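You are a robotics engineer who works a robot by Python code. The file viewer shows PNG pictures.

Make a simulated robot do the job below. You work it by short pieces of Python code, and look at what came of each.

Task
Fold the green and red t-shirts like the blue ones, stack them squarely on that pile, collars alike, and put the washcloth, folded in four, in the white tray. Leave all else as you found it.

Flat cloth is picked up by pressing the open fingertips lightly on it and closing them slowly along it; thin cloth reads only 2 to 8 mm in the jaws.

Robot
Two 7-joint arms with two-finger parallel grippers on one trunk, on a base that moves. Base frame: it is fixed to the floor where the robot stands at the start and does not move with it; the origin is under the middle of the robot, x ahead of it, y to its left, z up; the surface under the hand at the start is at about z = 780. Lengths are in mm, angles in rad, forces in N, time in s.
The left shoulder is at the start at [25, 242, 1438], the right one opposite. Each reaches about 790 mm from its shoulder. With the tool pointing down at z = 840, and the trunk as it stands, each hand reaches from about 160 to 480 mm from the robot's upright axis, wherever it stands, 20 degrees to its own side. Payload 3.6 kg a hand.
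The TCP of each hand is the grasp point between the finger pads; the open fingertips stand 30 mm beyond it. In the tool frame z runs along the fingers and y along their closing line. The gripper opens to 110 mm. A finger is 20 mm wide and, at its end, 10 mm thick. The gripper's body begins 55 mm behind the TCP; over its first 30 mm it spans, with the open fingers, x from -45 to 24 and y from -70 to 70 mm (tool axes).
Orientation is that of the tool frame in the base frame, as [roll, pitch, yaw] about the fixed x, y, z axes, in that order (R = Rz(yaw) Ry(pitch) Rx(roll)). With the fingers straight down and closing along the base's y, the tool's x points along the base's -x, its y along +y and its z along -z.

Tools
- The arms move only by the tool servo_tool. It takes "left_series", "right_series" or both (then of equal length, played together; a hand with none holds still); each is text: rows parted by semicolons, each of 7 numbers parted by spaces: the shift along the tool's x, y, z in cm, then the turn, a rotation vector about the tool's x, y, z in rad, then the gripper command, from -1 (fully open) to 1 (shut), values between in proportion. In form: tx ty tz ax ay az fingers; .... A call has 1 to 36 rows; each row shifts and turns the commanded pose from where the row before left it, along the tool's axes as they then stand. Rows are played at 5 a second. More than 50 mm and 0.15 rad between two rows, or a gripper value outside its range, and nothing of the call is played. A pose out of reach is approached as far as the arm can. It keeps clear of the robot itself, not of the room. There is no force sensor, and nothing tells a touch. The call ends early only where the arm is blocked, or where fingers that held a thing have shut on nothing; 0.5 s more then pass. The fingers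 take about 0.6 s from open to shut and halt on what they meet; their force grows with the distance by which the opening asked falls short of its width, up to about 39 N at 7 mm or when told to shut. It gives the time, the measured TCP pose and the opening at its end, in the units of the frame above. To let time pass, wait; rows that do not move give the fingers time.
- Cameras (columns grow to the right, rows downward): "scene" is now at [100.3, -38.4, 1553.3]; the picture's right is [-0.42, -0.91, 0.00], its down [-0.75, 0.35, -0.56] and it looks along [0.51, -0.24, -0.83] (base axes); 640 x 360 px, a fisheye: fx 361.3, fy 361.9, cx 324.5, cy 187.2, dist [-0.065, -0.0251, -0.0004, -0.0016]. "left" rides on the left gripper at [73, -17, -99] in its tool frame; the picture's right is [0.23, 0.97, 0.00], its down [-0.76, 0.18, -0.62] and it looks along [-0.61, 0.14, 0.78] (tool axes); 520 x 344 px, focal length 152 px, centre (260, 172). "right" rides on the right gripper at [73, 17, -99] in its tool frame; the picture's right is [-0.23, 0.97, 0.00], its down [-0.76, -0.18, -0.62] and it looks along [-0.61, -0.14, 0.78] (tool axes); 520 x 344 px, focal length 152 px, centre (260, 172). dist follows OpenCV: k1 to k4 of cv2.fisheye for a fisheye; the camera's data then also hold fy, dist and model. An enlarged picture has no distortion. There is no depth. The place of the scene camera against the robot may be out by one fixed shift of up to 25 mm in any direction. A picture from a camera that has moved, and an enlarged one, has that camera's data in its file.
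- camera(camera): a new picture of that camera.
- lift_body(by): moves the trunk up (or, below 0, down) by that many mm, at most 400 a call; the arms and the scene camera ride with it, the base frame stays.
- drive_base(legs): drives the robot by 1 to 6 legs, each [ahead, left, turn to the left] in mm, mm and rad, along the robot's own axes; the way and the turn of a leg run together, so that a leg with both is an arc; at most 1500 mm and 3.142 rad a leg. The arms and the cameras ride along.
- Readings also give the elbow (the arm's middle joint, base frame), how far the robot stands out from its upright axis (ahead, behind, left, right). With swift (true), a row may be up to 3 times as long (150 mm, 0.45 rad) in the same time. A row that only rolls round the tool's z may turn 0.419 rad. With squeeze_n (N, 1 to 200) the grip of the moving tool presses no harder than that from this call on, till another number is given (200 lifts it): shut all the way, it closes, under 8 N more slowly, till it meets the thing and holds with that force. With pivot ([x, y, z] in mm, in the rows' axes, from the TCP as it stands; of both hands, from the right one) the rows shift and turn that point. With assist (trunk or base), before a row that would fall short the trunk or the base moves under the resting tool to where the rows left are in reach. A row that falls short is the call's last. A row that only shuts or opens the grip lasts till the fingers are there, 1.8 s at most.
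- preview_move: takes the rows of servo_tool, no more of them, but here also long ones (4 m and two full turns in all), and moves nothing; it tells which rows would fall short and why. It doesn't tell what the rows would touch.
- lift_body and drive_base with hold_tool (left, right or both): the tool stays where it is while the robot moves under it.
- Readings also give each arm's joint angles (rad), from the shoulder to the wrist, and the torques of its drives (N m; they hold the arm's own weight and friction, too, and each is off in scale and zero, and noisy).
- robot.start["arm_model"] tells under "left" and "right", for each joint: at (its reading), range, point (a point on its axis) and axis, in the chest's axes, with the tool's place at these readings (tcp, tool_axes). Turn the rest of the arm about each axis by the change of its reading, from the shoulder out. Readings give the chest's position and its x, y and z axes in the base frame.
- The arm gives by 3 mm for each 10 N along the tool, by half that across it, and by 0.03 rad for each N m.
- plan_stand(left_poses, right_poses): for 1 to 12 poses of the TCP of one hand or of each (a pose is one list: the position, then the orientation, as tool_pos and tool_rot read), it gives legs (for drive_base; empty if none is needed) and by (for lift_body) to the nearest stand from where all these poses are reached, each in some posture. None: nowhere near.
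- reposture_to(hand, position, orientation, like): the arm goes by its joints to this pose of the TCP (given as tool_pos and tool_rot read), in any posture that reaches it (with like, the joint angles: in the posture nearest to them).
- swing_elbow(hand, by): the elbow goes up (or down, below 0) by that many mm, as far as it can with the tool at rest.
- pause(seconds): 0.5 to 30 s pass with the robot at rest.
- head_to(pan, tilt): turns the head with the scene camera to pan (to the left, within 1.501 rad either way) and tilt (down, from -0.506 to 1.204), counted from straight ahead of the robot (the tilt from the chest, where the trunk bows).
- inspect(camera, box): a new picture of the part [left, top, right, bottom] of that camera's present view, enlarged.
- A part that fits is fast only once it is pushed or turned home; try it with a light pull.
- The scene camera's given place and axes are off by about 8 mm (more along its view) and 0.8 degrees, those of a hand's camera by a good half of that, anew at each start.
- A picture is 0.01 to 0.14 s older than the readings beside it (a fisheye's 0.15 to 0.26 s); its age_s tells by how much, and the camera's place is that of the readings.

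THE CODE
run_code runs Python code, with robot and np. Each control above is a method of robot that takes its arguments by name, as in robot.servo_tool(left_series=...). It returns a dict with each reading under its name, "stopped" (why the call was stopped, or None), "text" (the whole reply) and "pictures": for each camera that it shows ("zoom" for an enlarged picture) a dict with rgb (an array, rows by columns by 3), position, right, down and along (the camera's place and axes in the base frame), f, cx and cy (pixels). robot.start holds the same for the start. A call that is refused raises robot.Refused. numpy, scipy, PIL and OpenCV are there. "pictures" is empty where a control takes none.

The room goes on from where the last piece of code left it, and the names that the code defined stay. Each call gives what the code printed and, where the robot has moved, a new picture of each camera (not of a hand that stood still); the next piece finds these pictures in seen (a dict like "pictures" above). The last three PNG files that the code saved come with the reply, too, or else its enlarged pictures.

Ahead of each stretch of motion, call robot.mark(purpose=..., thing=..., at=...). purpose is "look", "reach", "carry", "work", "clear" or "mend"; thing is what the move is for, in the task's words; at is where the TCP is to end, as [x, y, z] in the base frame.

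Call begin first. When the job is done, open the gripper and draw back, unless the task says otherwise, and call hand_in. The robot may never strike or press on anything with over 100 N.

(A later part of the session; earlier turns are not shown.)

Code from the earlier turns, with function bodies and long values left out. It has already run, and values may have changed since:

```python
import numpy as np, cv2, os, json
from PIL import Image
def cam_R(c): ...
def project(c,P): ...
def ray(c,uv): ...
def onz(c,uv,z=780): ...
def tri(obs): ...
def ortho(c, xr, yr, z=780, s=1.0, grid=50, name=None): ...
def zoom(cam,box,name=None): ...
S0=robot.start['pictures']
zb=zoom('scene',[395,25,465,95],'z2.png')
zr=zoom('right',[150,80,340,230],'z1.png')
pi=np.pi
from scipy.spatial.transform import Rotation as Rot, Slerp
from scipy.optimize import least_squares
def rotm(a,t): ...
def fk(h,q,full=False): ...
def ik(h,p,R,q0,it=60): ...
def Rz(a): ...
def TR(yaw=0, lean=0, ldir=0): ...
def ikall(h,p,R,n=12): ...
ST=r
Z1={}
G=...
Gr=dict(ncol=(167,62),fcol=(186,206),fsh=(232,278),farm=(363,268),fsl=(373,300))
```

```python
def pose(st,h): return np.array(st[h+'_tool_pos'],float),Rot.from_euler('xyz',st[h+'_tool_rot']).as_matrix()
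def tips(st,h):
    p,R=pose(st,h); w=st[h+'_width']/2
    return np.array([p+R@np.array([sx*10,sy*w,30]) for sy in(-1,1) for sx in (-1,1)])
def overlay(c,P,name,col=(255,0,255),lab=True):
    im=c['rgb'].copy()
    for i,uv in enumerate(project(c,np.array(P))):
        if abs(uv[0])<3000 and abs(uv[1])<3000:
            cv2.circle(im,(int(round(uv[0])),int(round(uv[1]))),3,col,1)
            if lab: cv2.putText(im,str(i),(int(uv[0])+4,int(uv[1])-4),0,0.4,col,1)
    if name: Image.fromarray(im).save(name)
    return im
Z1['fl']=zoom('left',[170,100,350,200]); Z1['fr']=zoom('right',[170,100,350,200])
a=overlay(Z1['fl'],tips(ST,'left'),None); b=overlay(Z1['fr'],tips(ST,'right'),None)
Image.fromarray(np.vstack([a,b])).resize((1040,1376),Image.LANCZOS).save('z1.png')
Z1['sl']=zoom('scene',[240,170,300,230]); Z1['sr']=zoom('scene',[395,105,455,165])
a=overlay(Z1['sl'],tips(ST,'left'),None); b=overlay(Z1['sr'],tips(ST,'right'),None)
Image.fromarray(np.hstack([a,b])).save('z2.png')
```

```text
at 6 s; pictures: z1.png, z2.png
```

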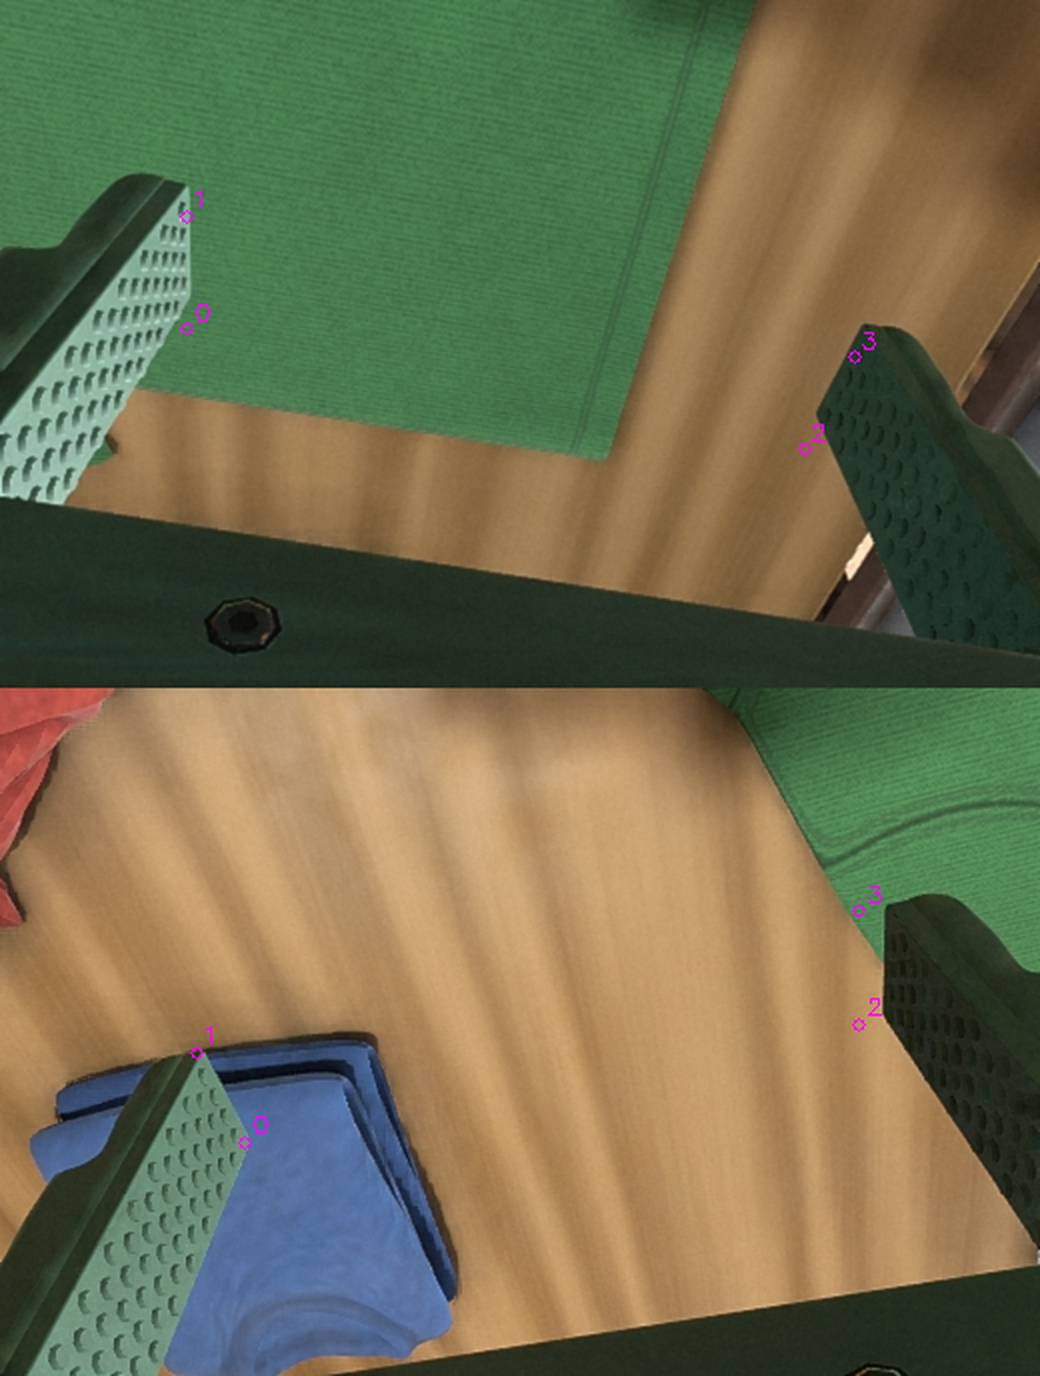

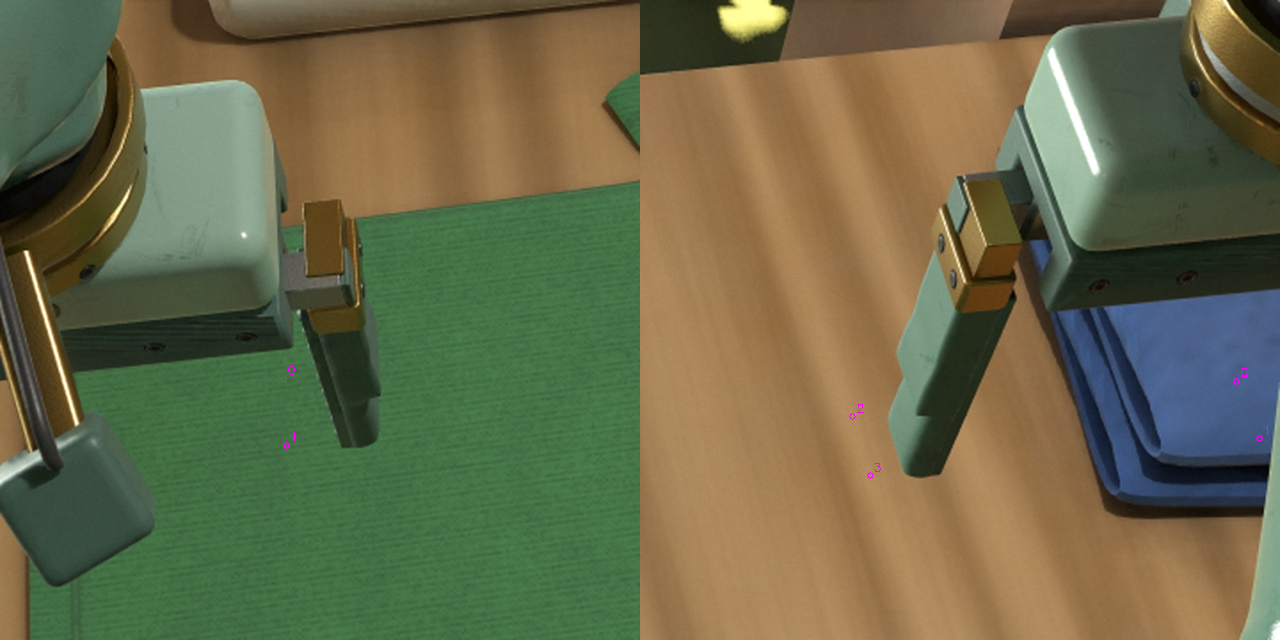

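```python
CAL={k:np.zeros(6) for k in ('scene','left','right')}; CAL['shift']=np.zeros(3)
def corr(c,name,cal=None,heading=0.076,dp=None):
    cal=CAL if cal is None else cal
    Rm=cam_R(c); d=dict(c); v=cal[name]
    p=np.asarray(c['position'],float)+v[:3]@Rm
    if name=='scene': p=p+Rz(heading)@cal['shift']
    if dp is not None: p=p+dp
    R2=Rot.from_rotvec(v[3:]).as_matrix()@Rm
    d['position']=p; d['right'],d['down'],d['along']=R2
    return d
OBS=[] # (state, camname, cam, key, uv)
for k,uv in G.items(): OBS.append((1,'scene',Z1['green'],k,uv))
for k,uv in Gr.items(): OBS.append((1,'right',Z1['collar_r'],k,uv))
for k,uv in dict(ncol=(99,32),fcol=(175,184),fsh=(257,275)).items(): OBS.append((1,'left',Z1['l1'],k,uv))
for k,uv in dict(nhem=(315,5),fhem=(213,324)).items(): OBS.append((1,'left',Z1['l2'],k,uv))
for k,uv in dict(fhem=(466,128)).items(): OBS.append((1,'right',Z1['r2'],k,uv))
for k,uv in dict(nhem=(411,43),fhem=(438,256),narm=(193,118),nsl=(190,81),nsu=(89,58),nsh=(105,169)).items(): OBS.append((0,'right',zr,k,uv))
for k,uv in dict(nhem=(316,224),fhem=(263,144),fsl=(323.5,106),fsu=(337,89.5)).items(): OBS.append((0,'scene',S0['scene'],k,uv))
TL=tips(ST,'left'); TRr=tips(ST,'right')
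TOB=[('left',Z1['fl'],'left',TL[i],np.array(uv)/2) for i,uv in {1:(187,187),0:(191,297),3:(864,324),2:(817,415)}.items()]
TOB+=[('right',Z1['fr'],'right',TRr[i],np.array(uv)/2) for i,uv in {1:(203,363),0:(251,452),3:(887,218),2:(884,328)}.items()]
TOB+=[('scene',Z1['sl'],'left',TL[1],np.array((341,447))),('scene',Z1['sr'],'right',TRr[3],np.array((300,474)))]
keys=list(G)+['fhem']
P0=np.array([onz(Z1['green'],G[k],783)[:2] for k in G]+[[790,-150]])
def unpack(x):
    cal={'scene':x[0:6],'left':x[6:12],'right':x[12:18],'shift':x[18:21]}
    he={(1,'left'):x[21:24],(1,'right'):x[24:27],(0,'right'):x[27:30],(0,'scene'):np.zeros(3),(1,'scene'):np.zeros(3)}
    return cal,he,x[30:32],x[32],x[33:].reshape(-1,2)
def rerr(c,P,uv):
    d=ray(c,uv); v=P-c['position']; return np.cross(d,v)
def res(x):
    cal,he,b0,z,P=unpack(x); out=[]
    for s_,n,c,k,uv in OBS:
        cc=corr(c,n,cal,0.076*s_,he[(s_,n)]+(np.r_[b0,0] if s_==0 else 0))
        out+=list(rerr(cc,np.r_[P[keys.index(k)],z],uv)/(3 if (s_==0 and n=='scene') else 1.2))
    for n,c,h,Pt,uv in TOB:
        if n=='scene': out+=list(rerr(corr(c,n,cal),Pt+he[(1,h)],uv)/1.0)
        else: out+=list(rerr(corr(c,n,cal),Pt,uv)/0.5)
    out+=list(x[0:3]/6)+list(x[3:6]/0.009)+list(x[6:9]/3)+list(x[9:12]/0.006)+list(x[12:15]/3)+list(x[15:18]/0.006)+list(x[18:21]/12)+list(x[21:30]/2.2)+list(b0/3)+[(z-783)/8]
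    return np.array(out)
x0=np.r_[np.zeros(32),783,P0.ravel()]
sol=least_squares(res,x0,x_scale='jac'); cal,he,b0,z,P=unpack(sol.x)
np.set_printoptions(suppress=True,precision=3,linewidth=150)
print(sol.cost,cal,he,b0,z); 
cov=np.linalg.inv(sol.jac.T@sol.jac); print('sz',np.sqrt(cov[32,32]))
CAL={k:v.copy() for k,v in cal.items()}
GP={k:P[i] for i,k in enumerate(keys)}
for k in GP: print(k,GP[k].round(0))
```

```text
21.68508782891144 {'scene': array([-0.63 , -0.3  ,  2.374,  0.01 ,  0.003, -0.005]), 'left': array([-0.267,  3.901,  1.168,  0.008,  0.008, -0.007]), 'right': array([-2.207,  0.602,  3.843, -0.004,  0.002,  0.005]), 'shift': array([ 14.297,  11.245, -10.581])} {(1, 'left'): array([ 0.912, -1.558,  1.582]), (1, 'right'): array([-1.819,  1.052, -0.764]), (0, 'right'): array([ 0.397,  0.017, -0.172]), (0, 'scene'): array([0., 0., 0.]), (1, 'scene'): array([0., 0., 0.])} [-1.034  1.539] 779.1584032982096
sz 2.7152623847506034
nhem [ 489. -173.]
narm [ 511. -402.]
nsl [ 474. -390.]
nsu [ 431. -477.]
nsh [ 546. -530.]
ncol [ 627. -560.]
fcol [ 725. -550.]
fsh [ 800. -504.]
fsu [ 904. -432.]
fsl [ 846. -355.]
farm [ 811. -373.]
fhem [ 785. -143.]
at 6 s; pictures: none, as the robot has not moved
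```

```python
cb=corr(Z1['blue_r'],'right'); cs=corr(zb,'scene',heading=0); cl=corr(Z1['blue_l'],'left')
for k,(a,b) in dict(nl=((316,84),(199,452)),nr=((65,130),(451,358)),fr=((175,312),(262,177)),cr=((245,325),(168,180)),nl_low=((335,56),(178,497)),nr_low=((85,98),(436,408))).items():
    P,e=tri([(cb,a),(cs,b)]); print(k,P.round(0),np.round(e,1))
ortho(cb,(800,1150),(-1020,-670),z=805,s=2.0,name='o1.png')
ortho(cs,(800,1150),(-1020,-670),z=805,s=2.0,name='o2.png')
ortho(corr(Z1['green'],'scene'),(380,950),(-650,-80),z=781,s=1.5,name='o3.png')
```

```text
nl [ 854. -718.  806.] [1.4 1.4]
nr [ 866. -876.  801.] [0.7 0.7]
fr [1022. -868.  814.] [0.9 0.9]
cr [1043. -823.  813.] [1.9 1.9]
nl_low [ 849. -708.  787.] [1.1 1.1]
nr_low [ 859. -870.  779.] [0.9 0.9]
at 6 s; pictures: o1.png, o2.png, o3.png
```

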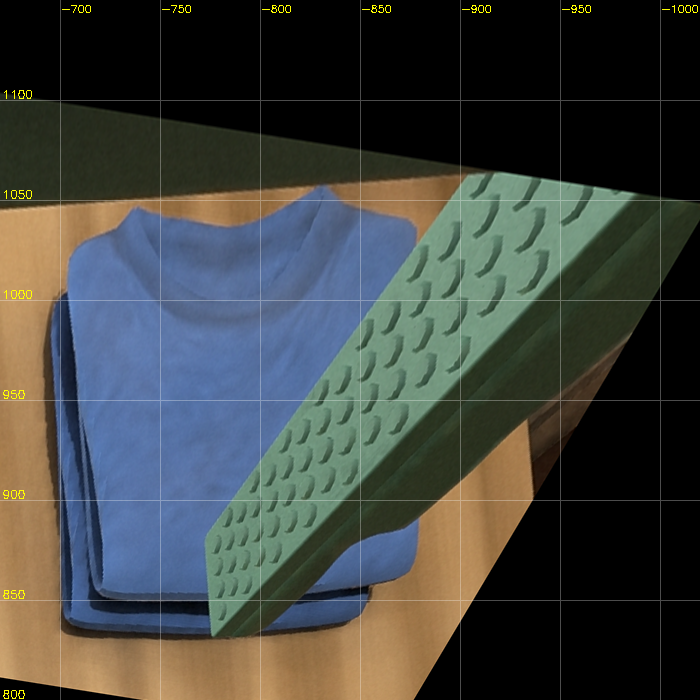

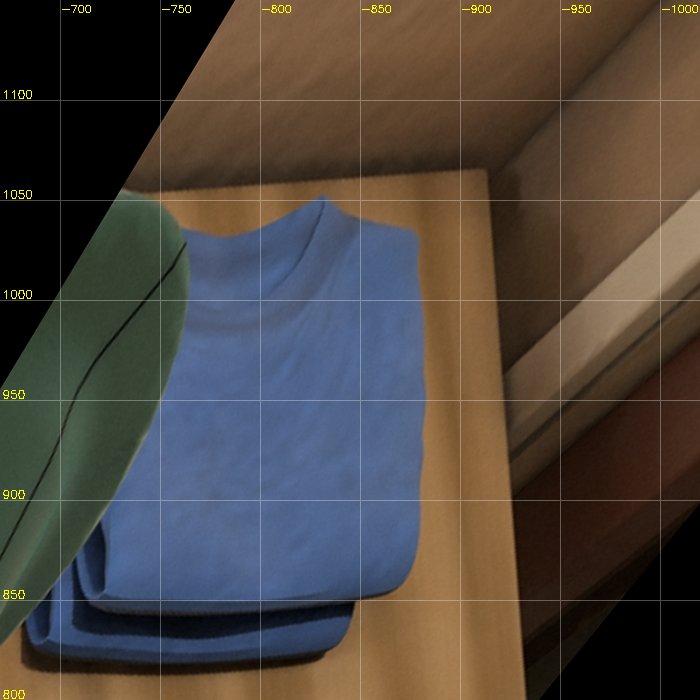

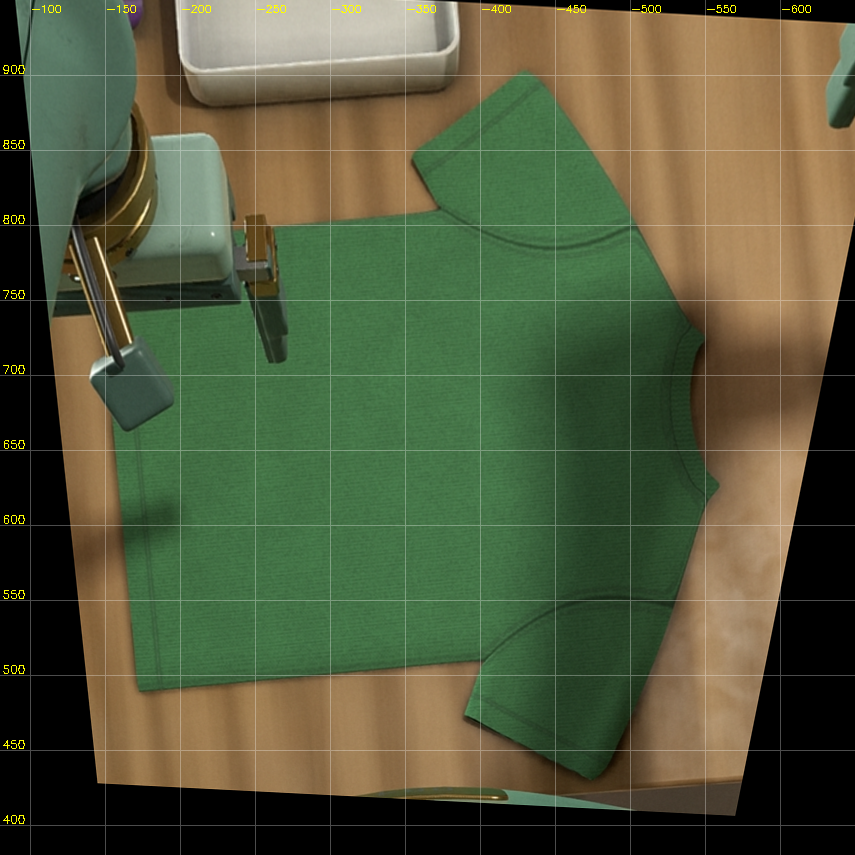

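```python
ZT=778.
CMD={h:[*pose(ST,h),110.] for h in ('left','right')}
def chest(st=None):
    st=st or ST
    return np.array(st['chest position'],float),Rot.from_matrix(np.array(st['chest axes'],float).T).as_matrix()
def tcp_of(tip,R): return np.asarray(tip,float)-30*R[:,2]
def tip_now(h,st=None):
    p,R=pose(st or ST,h); return p+30*R[:,2]
def cmd_tip(h): return CMD[h][0]+30*CMD[h][1][:,2]
def ease(t,a=0.25):
    t=np.asarray(t,float); v=1/(1-a)
    return np.where(t<a,0.5*v/a*t**2,np.where(t>1-a,1-0.5*v/a*(1-t)**2,v*(t-a/2)))
from scipy.interpolate import PchipInterpolator, CubicSpline
def curve(keys,ts=None):
    # keys: list of (tip,R,width); gives f(s), s in 0..1
    P=np.array([k[0] for k in keys],float); Rs=Rot.from_matrix([k[1] for k in keys]); Wd=np.array([k[2] for k in keys],float)
    if ts is None:
        d=np.maximum(np.linalg.norm(np.diff(P,axis=0),axis=1),(Rs[1:]*Rs[:-1].inv()).magnitude()*250)+1e-3
        ts=np.r_[0,np.cumsum(d)]
    ts=np.array(ts,float)/ts[-1]
    fp=PchipInterpolator(ts,P); sl=Slerp(ts,Rs)
    return lambda s:(fp(s),sl(min(max(s,0),1)).as_matrix(),float(np.interp(s,ts,Wd)))
def here(h): return (cmd_tip(h),CMD[h][1],CMD[h][2])
def sample(fs,n=None,step=40,rstep=0.14,a=0.25):
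    for m in ([n] if n else range(1,200)):
        s=ease(np.arange(m+1)/m,a) if a>0 else np.arange(m+1)/m
        out={h:[f(float(x)) for x in s] for h,f in fs.items()}
        ok=True
        for h,L in out.items():
            for A,B in zip(L[:-1],L[1:]):
                if np.linalg.norm(tcp_of(B[0],B[1])-tcp_of(A[0],A[1]))>step or Rot.from_matrix(A[1].T@B[1]).magnitude()>rstep: ok=False;break
            if not ok: break
        if ok or n: return {h:L[1:] for h,L in out.items()}
def rows_of(h,L,start=None):
    p,R,w=start or CMD[h]; rows=[]
    for tip,R2,w2 in L:
        p2=tcp_of(tip,R2); d=R.T@(p2-p)/10; a=Rot.from_matrix(R.T@R2).as_rotvec()
        rows.append(' '.join('%.4f'%x for x in [*d,*a,np.clip(1-w2/55,-1,1)])); p,R=p2,R2
    return ';'.join(rows)
def simq(h,L,q0=None,ch=None,verbose=True):
    cp,cR=ch or chest(); q=np.array(ST[h+'_joint angles'] if q0 is None else q0); worst=0; Q=[]
    for tip,R,w in L:
        q,ep,er=ik(h,cR.T@(tcp_of(tip,R)-cp),cR.T@R,q); worst=max(worst,ep+100*er); Q.append(q)
    Q=np.array(Q)
    if verbose: print(h,'worst %.1f'%worst,'min',Q.min(0).round(2),'max',Q.max(0).round(2),'end',Q[-1].round(2))
    return q
def show(st=None):
    st=st or ST
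    for h in ('left','right'):
        print(h,'tip',tip_now(h,st).round(1),'cmd',cmd_tip(h).round(1),'w',st[h+'_width'],'q',st[h+'_joint angles'],'tq',st[h+'_joint torques'])
def preview(T):
    r=robot.preview_move(**{h+'_series':rows_of(h,L[:36]) for h,L in T.items()}); return r['text']
def play(T,quiet=False,**kw):
    global ST
    n=len(next(iter(T.values())))
    for i in range(0,n,36):
        r=robot.servo_tool(**{h+'_series':rows_of(h,L[i:i+36]) for h,L in T.items()},**kw); ST=r
        for h,L in T.items():
            e=L[i:i+36][-1]; CMD[h]=[tcp_of(e[0],e[1]),e[1],e[2]]
        if r['stopped']:
            print('STOPPED',r['stopped']); show(); resync(); return r
    if not quiet: show()
    return r
def resync(hs=('left','right')):
    for h in hs: CMD[h][0],CMD[h][1]=pose(ST,h)
def cat(*Ts): return {h:sum([T[h] for T in Ts],[]) for h in Ts[0]}
# green shirt frame
gO=(GP['nhem']+GP['fhem'])/2; ga=0.098; gU=np.array([np.cos(ga),np.sin(ga)]); gV=np.array([np.sin(ga),-np.cos(ga)])
def W(u,v,z): return np.r_[gO+u*gU+v*gV,z]
for k in GP: print(k,((GP[k]-gO)@gU).round(0),((GP[k]-gO)@gV).round(0))
for dz in (200,230,260):
    print('down',dz)
    cp,cR=chest(); ch=(cp-[0,0,dz],cR)
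    fl=curve([(tip_now('left')-[0,0,dz],CMD['left'][1],110),(W(131,20,ZT+40),TR(ga-pi/2),28),(W(131,20,ZT),TR(ga-pi/2),28),(W(90,20,ZT+38),TR(ga-pi/2,0.5,ga),0),(W(55,20,ZT+15),TR(ga-pi/2,0.78,ga),0)])
    fr=curve([(tip_now('right')-[0,0,dz],CMD['right'][1],110),(W(205,288,ZT+40),TR(ga,0.42,ga),36),(W(205,288,ZT),TR(ga,0.42,ga),36),(W(90,288,ZT+105),TR(ga,0.5,ga),0),(W(-10,288,ZT+15),TR(ga,0.6,ga),0)])
    T=sample({'left':fl,'right':fr})
    for h in T: simq(h,T[h],ch=ch)
```

```text
nhem -149.0 0.0
narm -150.0 231.0
nsl -185.0 215.0
nsu -236.0 297.0
nsh -127.0 361.0
ncol -50.0 399.0
fcol 49.0 398.0
fsh 128.0 361.0
fsu 239.0 299.0
fsl 189.0 216.0
farm 152.0 231.0
fhem 149.0 -0.0
down 200
left worst 0.0 min [ 0.18 -0.08 -0.76  0.96  0.21 -2.32 -0.57] max [ 0.79  0.46 -0.31  1.85  1.14 -1.33  1.13] end [ 0.18  0.46 -0.76  1.85  0.21 -1.33 -0.25]
right worst 0.0 min [-0.2  -0.37 -0.23  0.76  1.98  1.23  1.97] max [ 0.77 -0.15  0.29  1.96  2.37  2.38  2.91] end [-0.2  -0.3  -0.23  1.94  2.35  1.39  2.83]
down 230
left worst 0.0 min [ 0.18 -0.08 -0.73  1.06  0.29 -2.44 -0.49] max [ 0.79  0.47 -0.28  1.94  1.2  -1.44  1.13] end [ 0.18  0.47 -0.73  1.94  0.29 -1.44 -0.26]
right worst 0.0 min [-0.18 -0.37 -0.27  0.89  1.98  1.37  1.97] max [ 0.77 -0.15  0.29  2.04  2.34  2.39  2.83] end [-0.18 -0.29 -0.27  2.02  2.3   1.53  2.78]
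down 260
left worst 0.0 min [ 0.19 -0.09 -0.68  1.09  0.36 -2.59 -0.41] max [ 0.8   0.46 -0.23  2.02  1.27 -1.55  1.14] end [ 0.19  0.46 -0.68  2.02  0.36 -1.55 -0.28]
right worst 0.0 min [-0.15 -0.37 -0.31  1.02  1.97  1.52  1.96] max [ 0.78 -0.15  0.29  2.1   2.31  2.39  2.76] end [-0.15 -0.28 -0.31  2.1   2.23  1.68  2.73]
at 6 s; pictures: none, as the robot has not moved
```

```python
RL=TR(ga-pi/2); RR=TR(ga,0.42,ga)
robot.mark(purpose='reach',thing='green t-shirt',at=tcp_of(W(205,288,ZT+45),RR).round().tolist())
T=sample({'left':curve([here('left'),(W(131,20,ZT+235),RL,28)]),'right':curve([here('right'),(W(205,288,ZT+235),RR,36)])},a=0.15)
print(len(T['left']),preview(T))
play(T)
r=robot.lift_body(by=-190); ST=r; print(r['text'])
```

```text
13 every row is in reach
left tip [ 769.5 -164.8 1013. ] cmd [ 769.6 -165.2 1013. ] w 29.6 q [0.789, 0.126, -0.545, 1.012, 1.147, -2.051, -0.48] tq [14.84, -0.01, 2.36, 5.55, -0.08, -0.1, 0.08]
right tip [ 868.8 -424.9 1012.7] cmd [ 869.4 -424.6 1013. ] w 35.1 q [0.709, -0.304, 0.044, 0.915, 2.416, 1.424, 2.868] tq [11.08, -3.65, -1.57, 6.85, -0.09, -0.19, -0.03]
time: 12.0
left_tool_pos: [769.8, -164.8, 853.8]
left_tool_rot: [-3.142, 0.0, 1.669]
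left_width: 29.6
left_joint angles: [0.766, 0.166, -0.525, 1.225, 1.211, -2.185, -0.351]
left_joint torques: [13.67, 0.02, 2.23, 4.99, -0.14, -0.01, -0.01]
left_elbow: [496.1, -76.9, 1018.1]
right_tool_pos: [857.0, -425.8, 851.5]
right_tool_rot: [-3.138, 0.422, -3.04]
right_width: 35.1
right_joint angles: [0.663, -0.272, -0.075, 1.138, 2.423, 1.562, 2.841]
right_joint torques: [10.08, -3.45, -0.82, 6.2, 0.04, -0.37, 0.02]
right_elbow: [500.8, -512.0, 1007.9]
trunk travel left (down, up): [-361.0, 402.0]
robot x, y, heading: [249.2, -370.4, 0.076]
stands out: [630.0, 320.0, 350.0, 310.0]
chest position: [285.4, -371.9, 1247.7]
chest axes: [[0.9923, 0.0749, -0.0984], [-0.0753, 0.9972, 0.0], [0.0981, 0.0075, 0.9951]]
head pan, tilt: [-0.122, 1.051]
at 12 s; pictures: scene, right, left
```

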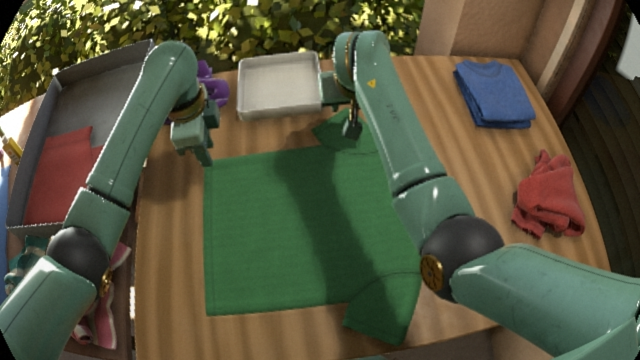

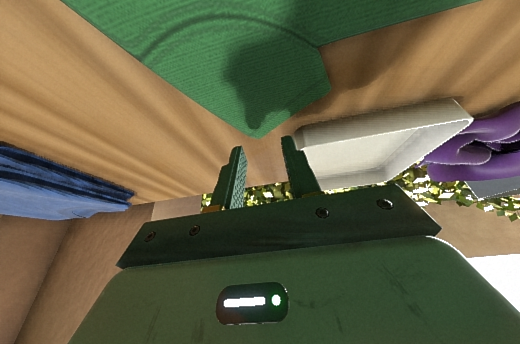

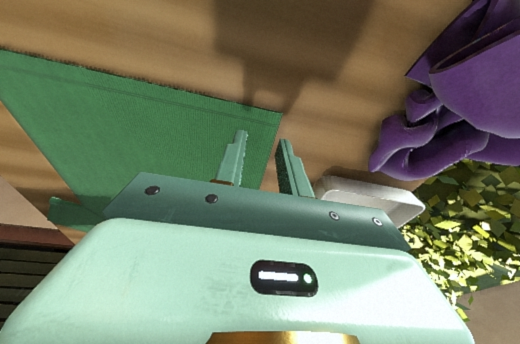

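```python
CMD['left'][0]=CMD['left'][0]-[0,0,190]; CMD['right'][0]=CMD['right'][0]-[0,0,190]
def heading(st=None):
    a=np.array((st or ST)['chest axes'][1]); return np.arctan2(-a[0],a[1])
def cz(cam,box,name=None): return corr(zoom(cam,box,name),cam,heading=heading())
def cpic(cam): return corr(robot.camera(camera=cam)['pictures'][cam],cam,heading=heading())
def foot(tip,R,w):
    return [np.array([tip+R@np.array([x,s*y,0]) for x,y in((-10,w/2),(10,w/2),(10,w/2+10),(-10,w/2+10))]) for s in(-1,1)]
def draw(c,polys,name=None,col=(255,0,255),im=None):
    im=c['rgb'].copy() if im is None else im
    for P in polys:
        uv=project(c,np.array(P))
        if np.abs(uv).max()<5000: cv2.polylines(im,[uv.round().astype(np.int32)],True,col,1,cv2.LINE_AA)
    if name: Image.fromarray(im).save(name)
    return im
def around(cam,P,half=60):
    c=cpic(cam); u,v=project(c,np.array([P]))[0]; H,Wd=c['rgb'].shape[:2]
    hw=half*(1.5 if cam!='scene' else 1)
    return cz(cam,[max(0,u-hw),max(0,v-half),min(Wd,u+hw),min(H,v+half)])
outl=[W(*[(GP[k]-gO)@gU,(GP[k]-gO)@gV],ZT+2) for k in ['nhem','narm','nsl','nsu','nsh','ncol','fcol','fsh','fsu','fsl','farm','fhem']]
ca=around('left',W(131,20,ZT),50); cb_=around('right',W(205,288,ZT),55)
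a=draw(ca,foot(W(131,20,ZT+2),RL,28)); b=draw(cb_,foot(W(205,288,ZT+2),RR,36))
a=overlay(dict(ca,rgb=a),outl,None,(255,255,0)); b=overlay(dict(cb_,rgb=b),outl,None,(255,255,0))
Image.fromarray(np.vstack([a,b])).resize((1040,1376),Image.LANCZOS).save('z1.png')
Z2={}
Z2['blue']=cz('scene',[445,45,545,140],'z2.png')
Z2['red']=cz('scene',[500,143,600,245],'z3.png')
```

```text
at 12 s; pictures: z1.png, z2.png, z3.png
```

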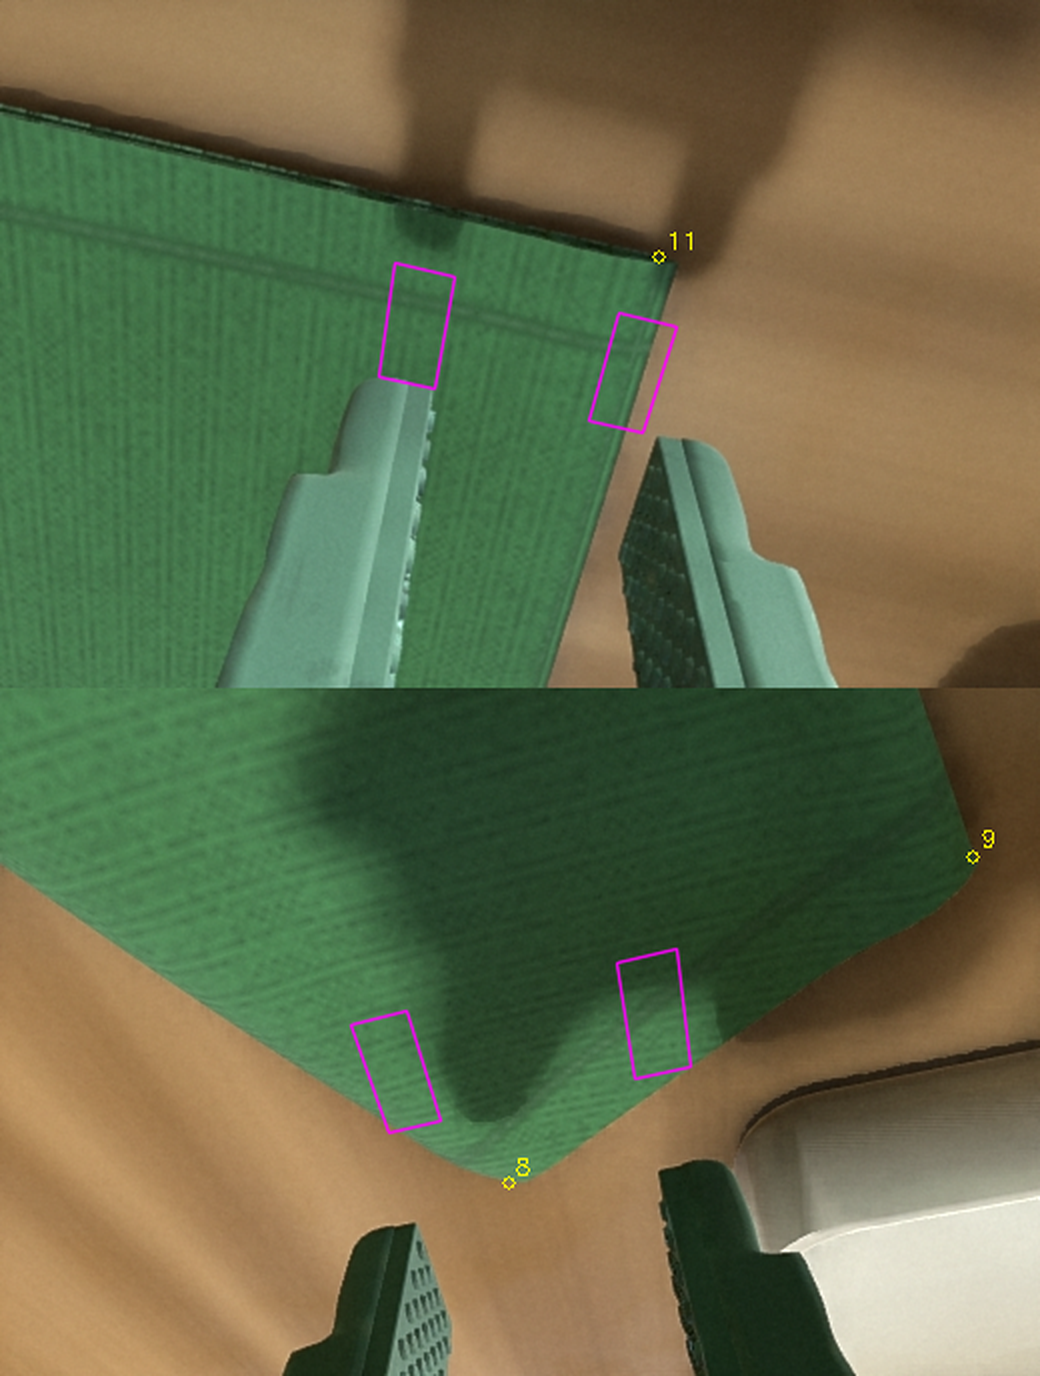

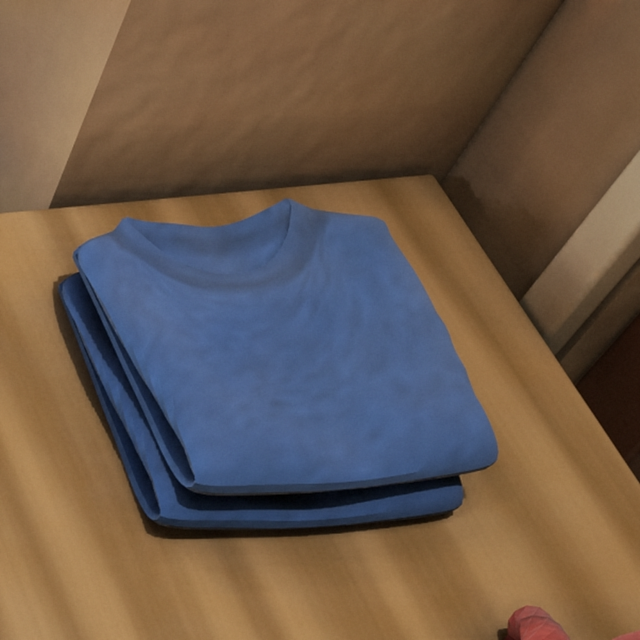

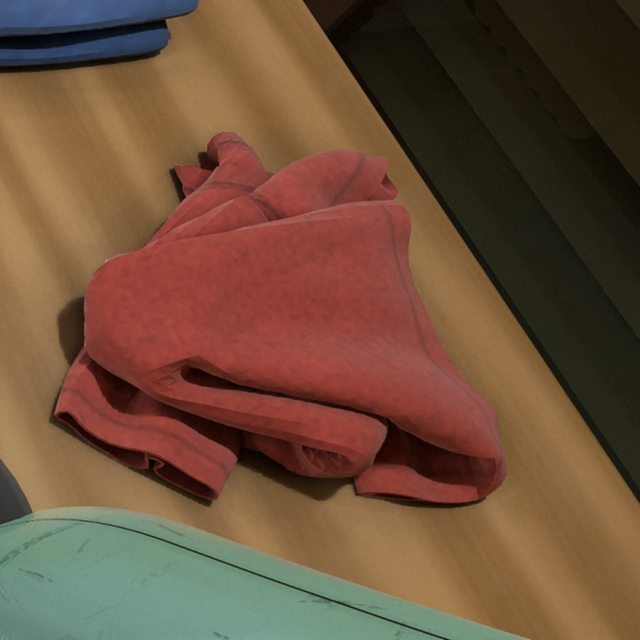

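```python
def force(h,st=None,base=None):
    st=st or ST
    q=np.array(st[h+'_joint angles']); p,R,P,A=fk(h,q,True); tipp=p+30*R[:,2]; cp,cR=chest(st)
    J=np.cross(A,tipp-P)/1000@cR.T
    return J[:,2]
robot.mark(purpose='reach',thing='green t-shirt',at=tcp_of(W(205,288,ZT+4),RR).round().tolist())
def both(zl,zr,n): return sample({'left':curve([here('left'),(W(132,20,zl),RL,28)]),'right':curve([here('right'),(W(205,288,zr+4),RR,36)])},n=n)
play(both(785,785,4))
for z in (782,779):
    play(both(z,z,1))
print(force('left'),force('right'))
```

```text
left tip [ 771.2 -165.7  784.6] cmd [ 770.6 -165.1  785. ] w 29.6 q [0.763, 0.155, -0.569, 1.101, 1.108, -1.99, -0.475] tq [13.66, 1.01, 2.49, 5.49, -0.01, -0.12, 0.08]
right tip [ 869.5 -425.1  789. ] cmd [ 869.4 -424.6  789. ] w 35.1 q [0.663, -0.281, -0.03, 1.019, 2.452, 1.407, 2.897] tq [10.56, -3.97, -1.25, 6.05, 0.14, -0.3, 0.07]
left tip [ 770.8 -165.2  782. ] cmd [ 770.6 -165.1  782. ] w 26.6 q [0.763, 0.155, -0.572, 1.094, 1.103, -1.979, -0.483] tq [14.38, 0.02, 2.38, 5.2, -0.03, -0.09, 0.05]
right tip [ 869.3 -424.8  786.1] cmd [ 869.4 -424.6  786. ] w 35.1 q [0.663, -0.283, -0.026, 1.011, 2.454, 1.396, 2.902] tq [10.51, -3.87, -1.46, 6.8, -0.1, -0.23, 0.02]
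left tip [ 770.6 -165.3  780. ] cmd [ 770.6 -165.1  779. ] w 26.6 q [0.761, 0.155, -0.574, 1.087, 1.098, -1.967, -0.49] tq [12.84, 0.03, 1.86, 4.18, -0.05, -0.03, 0.0]
right tip [ 869.5 -424.6  784. ] cmd [ 869.4 -424.6  783. ] w 35.1 q [0.663, -0.284, -0.023, 1.0, 2.456, 1.381, 2.908] tq [8.99, -3.82, -0.97, 5.73, -0.02, -0.09, 0.04]
[ 0.479 -0.057  0.118  0.26   0.    -0.    -0.   ] [ 0.559 -0.123 -0.082  0.368 -0.014 -0.077 -0.   ]
at 15 s; pictures: scene, right, left
```

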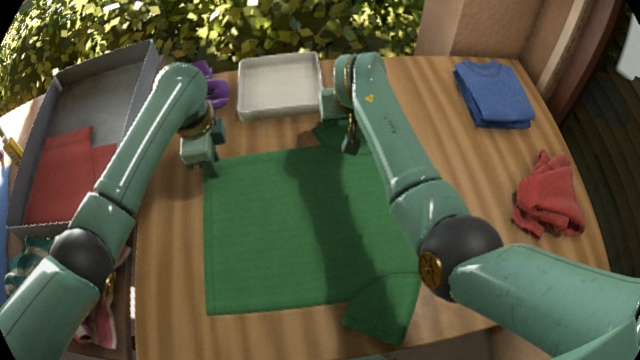

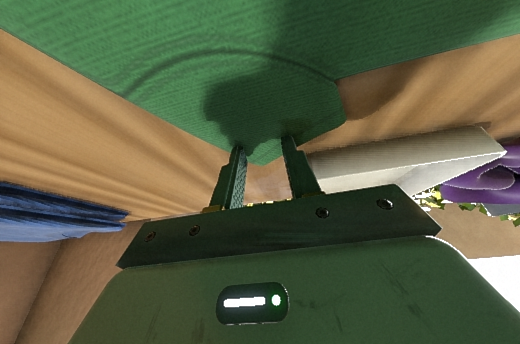

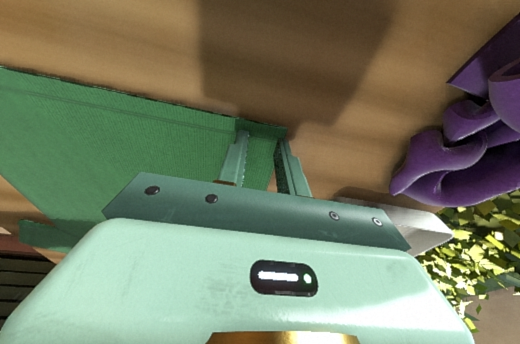

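```python
def tipviews(name='z1.png',hs=('left','right'),box=(185,80,335,190)):
    ims=[zoom(h,box)['rgb'] for h in hs]
    im=np.vstack(ims); Image.fromarray(im).resize((im.shape[1]*3//2,im.shape[0]*3//2),Image.LANCZOS).save(name)
tipviews('z0.png')
robot.mark(purpose='work',thing='green t-shirt',at=tcp_of(W(205,288,782.5),RR).round().tolist())
T={'left':[(W(132-(27-w)/2,20,778.5),RL,w) for w in (22,17,12,6,0,0)],'right':[(W(205,288,782.5),RR,w) for w in (29,22,15,8,0,0)]}
play(T)
tipviews('z1.png')
```

```text
left tip [ 758.3 -166.9  780.3] cmd [ 757.1 -166.4  778.5] w 1.5 q [0.716, 0.173, -0.569, 1.173, 1.112, -2.005, -0.447] tq [10.07, 1.21, 1.56, 4.0, 0.1, -0.32, 0.09]
right tip [ 869.6 -424.2  783.8] cmd [ 869.4 -424.6  782.5] w 2.6 q [0.667, -0.284, -0.017, 0.997, 2.461, 1.382, 2.902] tq [9.69, -2.66, -1.55, 4.98, -0.07, -0.15, 0.05]
at 16 s; pictures: scene, right, left, z0.png, z1.png
```

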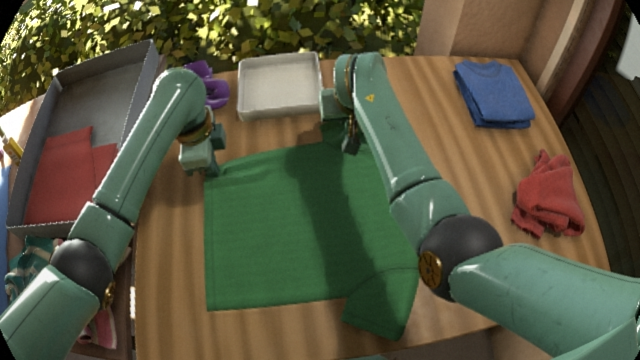

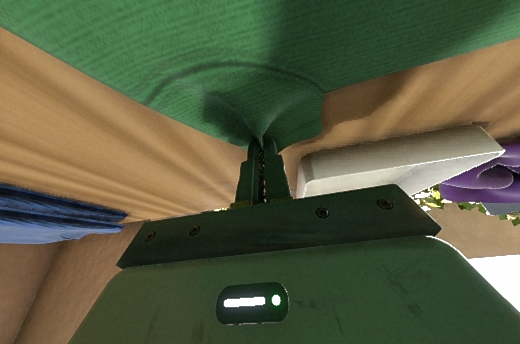

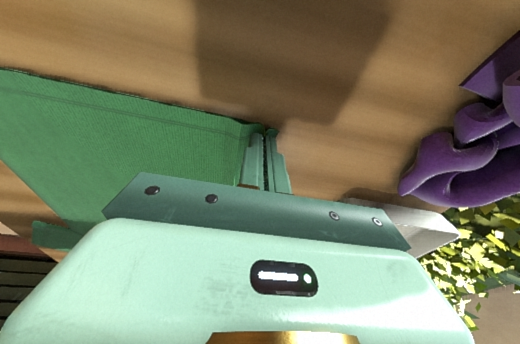

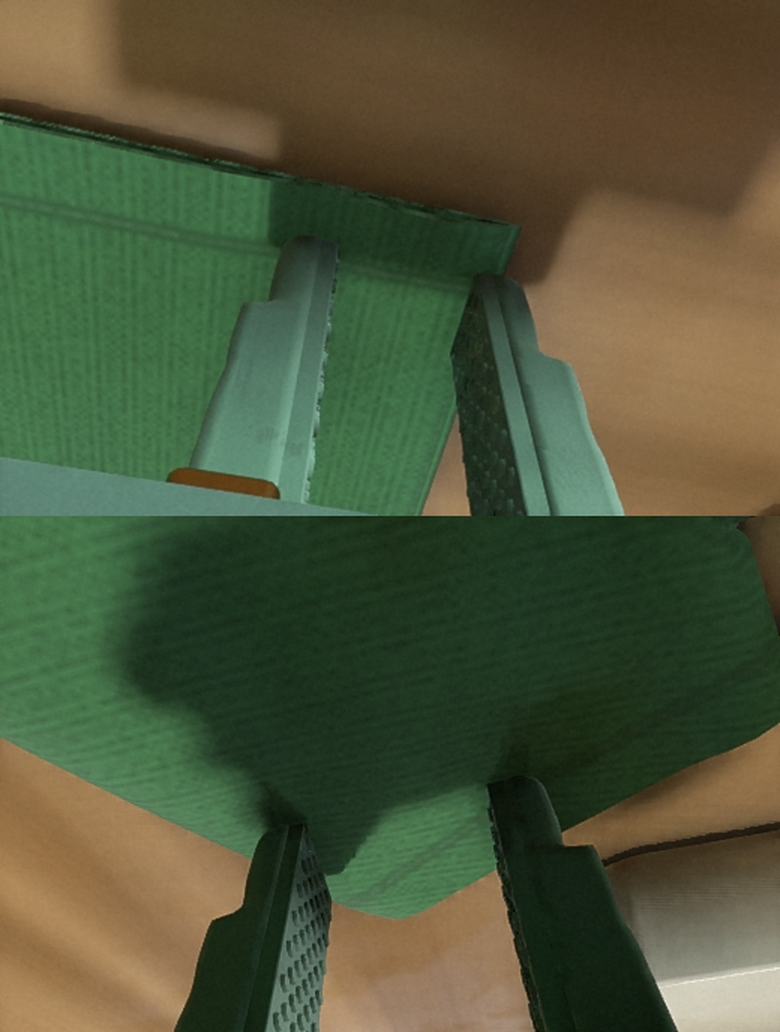

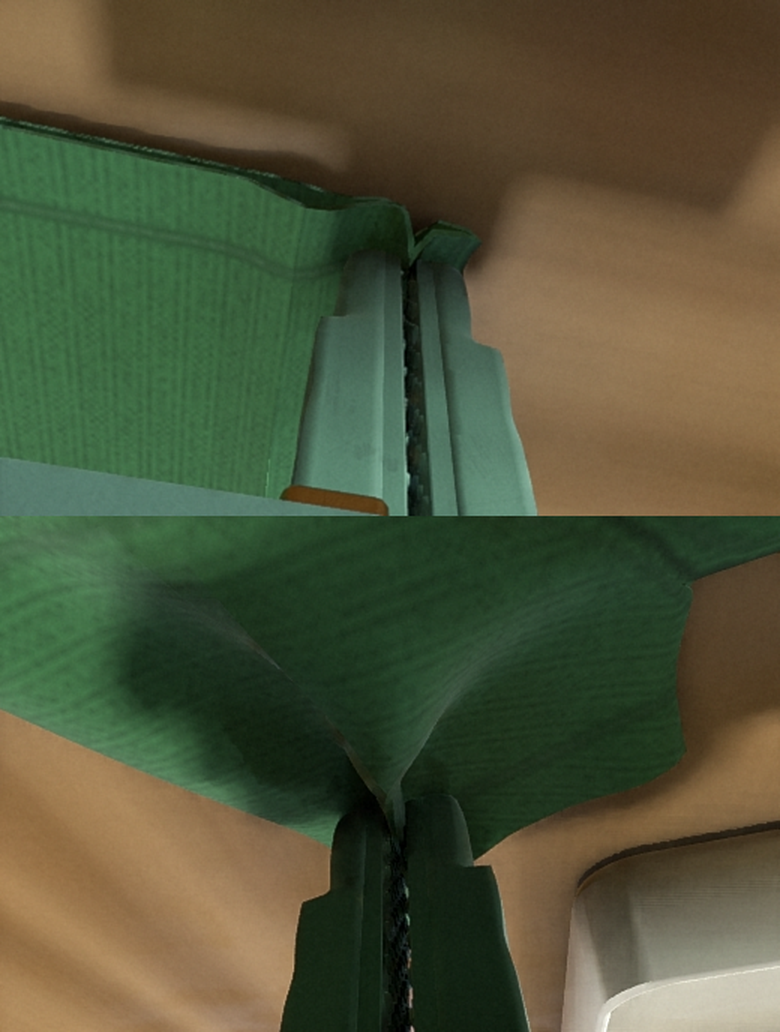

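```python
def arcf(p0,p1,H,R0,R1,w=0,pw=1.0):
    p0=np.array(p0,float);p1=np.array(p1,float); sl=Slerp([0,1],Rot.from_matrix([R0,R1]))
    def f(s):
        s=min(max(s,0),1); k=(1-np.cos(pi*s))/2
        return (p0+(p1-p0)*k+np.array([0,0,H*np.sin(pi*s)**pw]),sl(s).as_matrix(),w)
    return f
RL2=TR(ga-pi/2,0.75,ga); RR2=TR(ga,0.58,ga)
robot.mark(purpose='work',thing='green t-shirt',at=tcp_of(W(4,288,ZT+18),RR2).round().tolist())
T=sample({'left':arcf(cmd_tip('left'),W(62,20,ZT+17),24,RL,RL2),'right':arcf(cmd_tip('right'),W(4,288,ZT+20),72,RR,RR2)},n=14,a=0.15)
print(preview(T)); 
for h in T: simq(h,T[h])
play(T)
tipviews('z1.png',box=(130,20,390,190))
Z2['g']=cz('scene',[190,110,440,350],'z2.png')
```

```text
right hand would fall short: row 13, 14 (row 13: the arm would meet the robot's body; short by 10.0 mm and 0.0 rad; another posture of the arm reaches the last pose; with assist the robot looks for a place from which the rows are in reach)
left worst 0.0 min [ 0.22  0.18 -0.77  1.19  0.22 -2.   -0.45] max [ 0.7   0.48 -0.57  1.91  1.1  -1.36 -0.23] end [ 0.22  0.48 -0.77  1.9   0.22 -1.36 -0.23]
right worst 0.0 min [-0.14 -0.29 -0.3   1.01  2.23  1.39  2.68] max [ 0.66 -0.22 -0.02  2.02  2.45  1.84  2.9 ] end [-0.14 -0.22 -0.3   1.97  2.35  1.45  2.89]
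left tip [ 700.9 -171.9  796.3] cmd [ 700.9 -171.9  795. ] w 1.5 q [0.22, 0.48, -0.759, 1.906, 0.251, -1.384, -0.239] tq [6.03, 3.01, 2.87, 5.44, -0.63, 0.04, 0.07]
right tip [ 672.1 -443.7  812.3] cmd [ 669.4 -444.3  798. ] w 2.6 q [-0.04, -0.044, -0.44, 2.004, 2.347, 1.632, 3.012] tq [4.03, -2.95, -0.2, 6.63, -0.26, -0.24, -0.03]
at 20 s; pictures: scene, right, left, z1.png, z2.png
```

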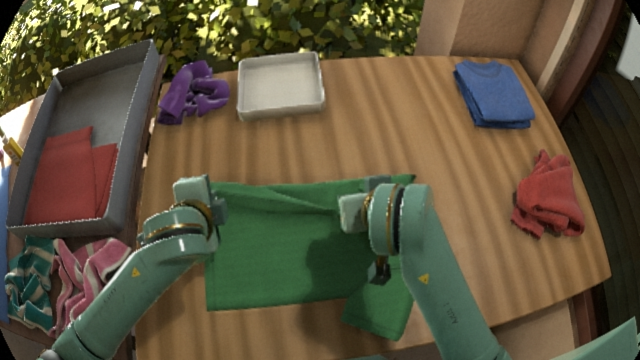

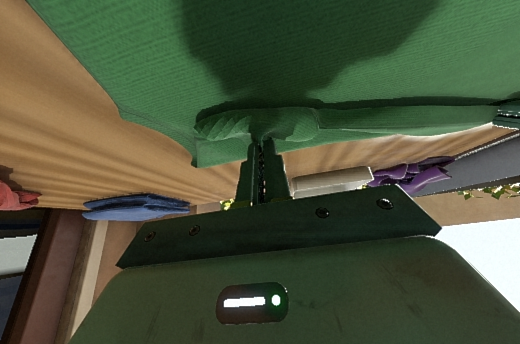

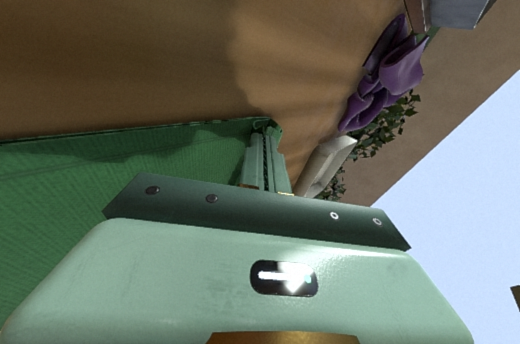

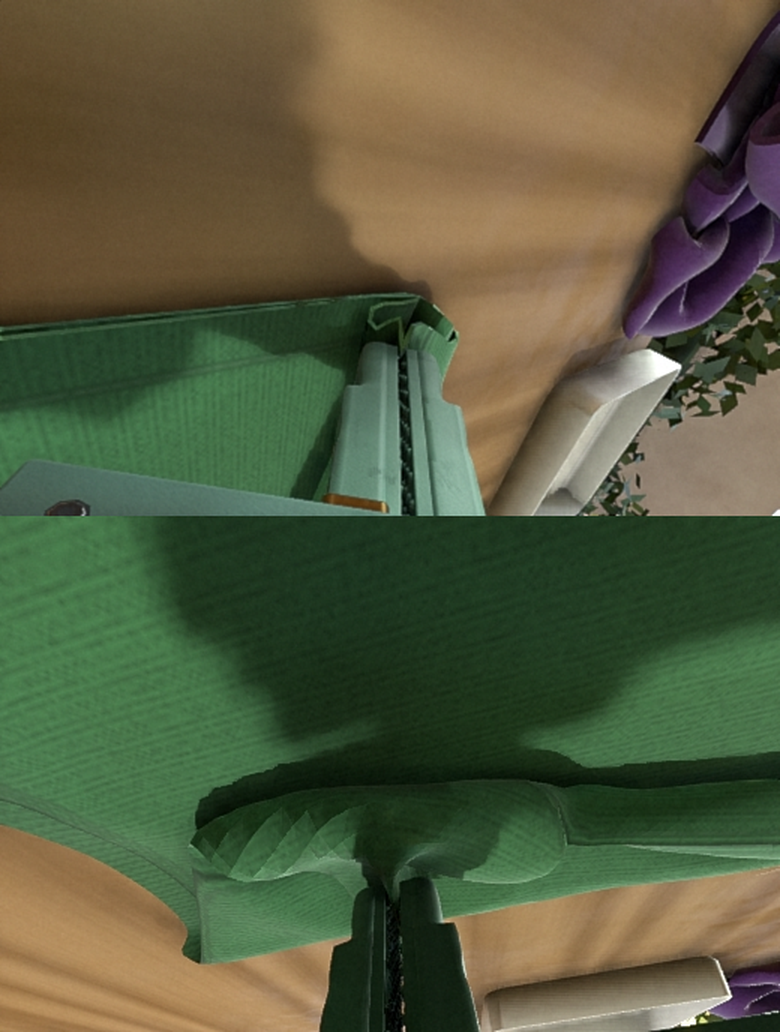

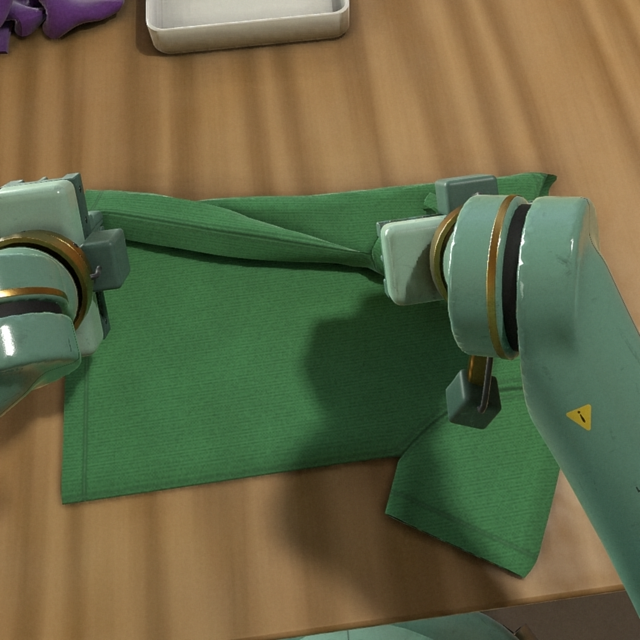

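```python
def orthoF(c,O,ang,ur,vr,z,s=1.6,grid=20,name=None,lab=2):
    # frame picture: up = +u (direction ang), right = +v
    U=np.array([np.cos(ang),np.sin(ang)]);V=np.array([np.sin(ang),-np.cos(ang)])
    us=np.arange(ur[1],ur[0],-1/s); vs=np.arange(vr[0],vr[1],1/s)
    A,B=np.meshgrid(us,vs,indexing='ij'); XY=np.asarray(O)[:2]+A[...,None]*U+B[...,None]*V
    uv=project(c,np.concatenate([XY,np.full(A.shape+(1,),float(z))],-1)).astype(np.float32)
    im=cv2.remap(np.ascontiguousarray(c['rgb']),uv[...,0],uv[...,1],cv2.INTER_CUBIC)
    ov=im.copy()
    for u in range(int(np.ceil(ur[0]/grid))*grid,int(ur[1]),grid):
        r=int(round((ur[1]-u)*s)); cv2.line(ov,(0,r),(im.shape[1],r),(255,255,255),1)
    for v in range(int(np.ceil(vr[0]/grid))*grid,int(vr[1]),grid):
        q=int(round((v-vr[0])*s)); cv2.line(ov,(q,0),(q,im.shape[0]),(255,255,255),1)
    im=cv2.addWeighted(ov,0.18,im,0.82,0)
    for u in range(int(np.ceil(ur[0]/grid/lab))*grid*lab,int(ur[1]),grid*lab):
        r=int(round((ur[1]-u)*s)); cv2.putText(im,str(u),(2,r+4),0,0.4,(255,255,0),1)
    for v in range(int(np.ceil(vr[0]/grid/lab))*grid*lab,int(vr[1]),grid*lab):
        q=int(round((v-vr[0])*s)); cv2.putText(im,str(v),(q-10,12),0,0.4,(255,255,0),1)
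    if name: Image.fromarray(im).save(name)
    return im
orthoF(Z2['g'],gO,ga,(-260,160),(-60,440),ZT+4,s=2,name='o1.png')
zoom('left',[225,100,305,160],'z1.png')
```

```text
at 22 s; pictures: o1.png, z1.png
```

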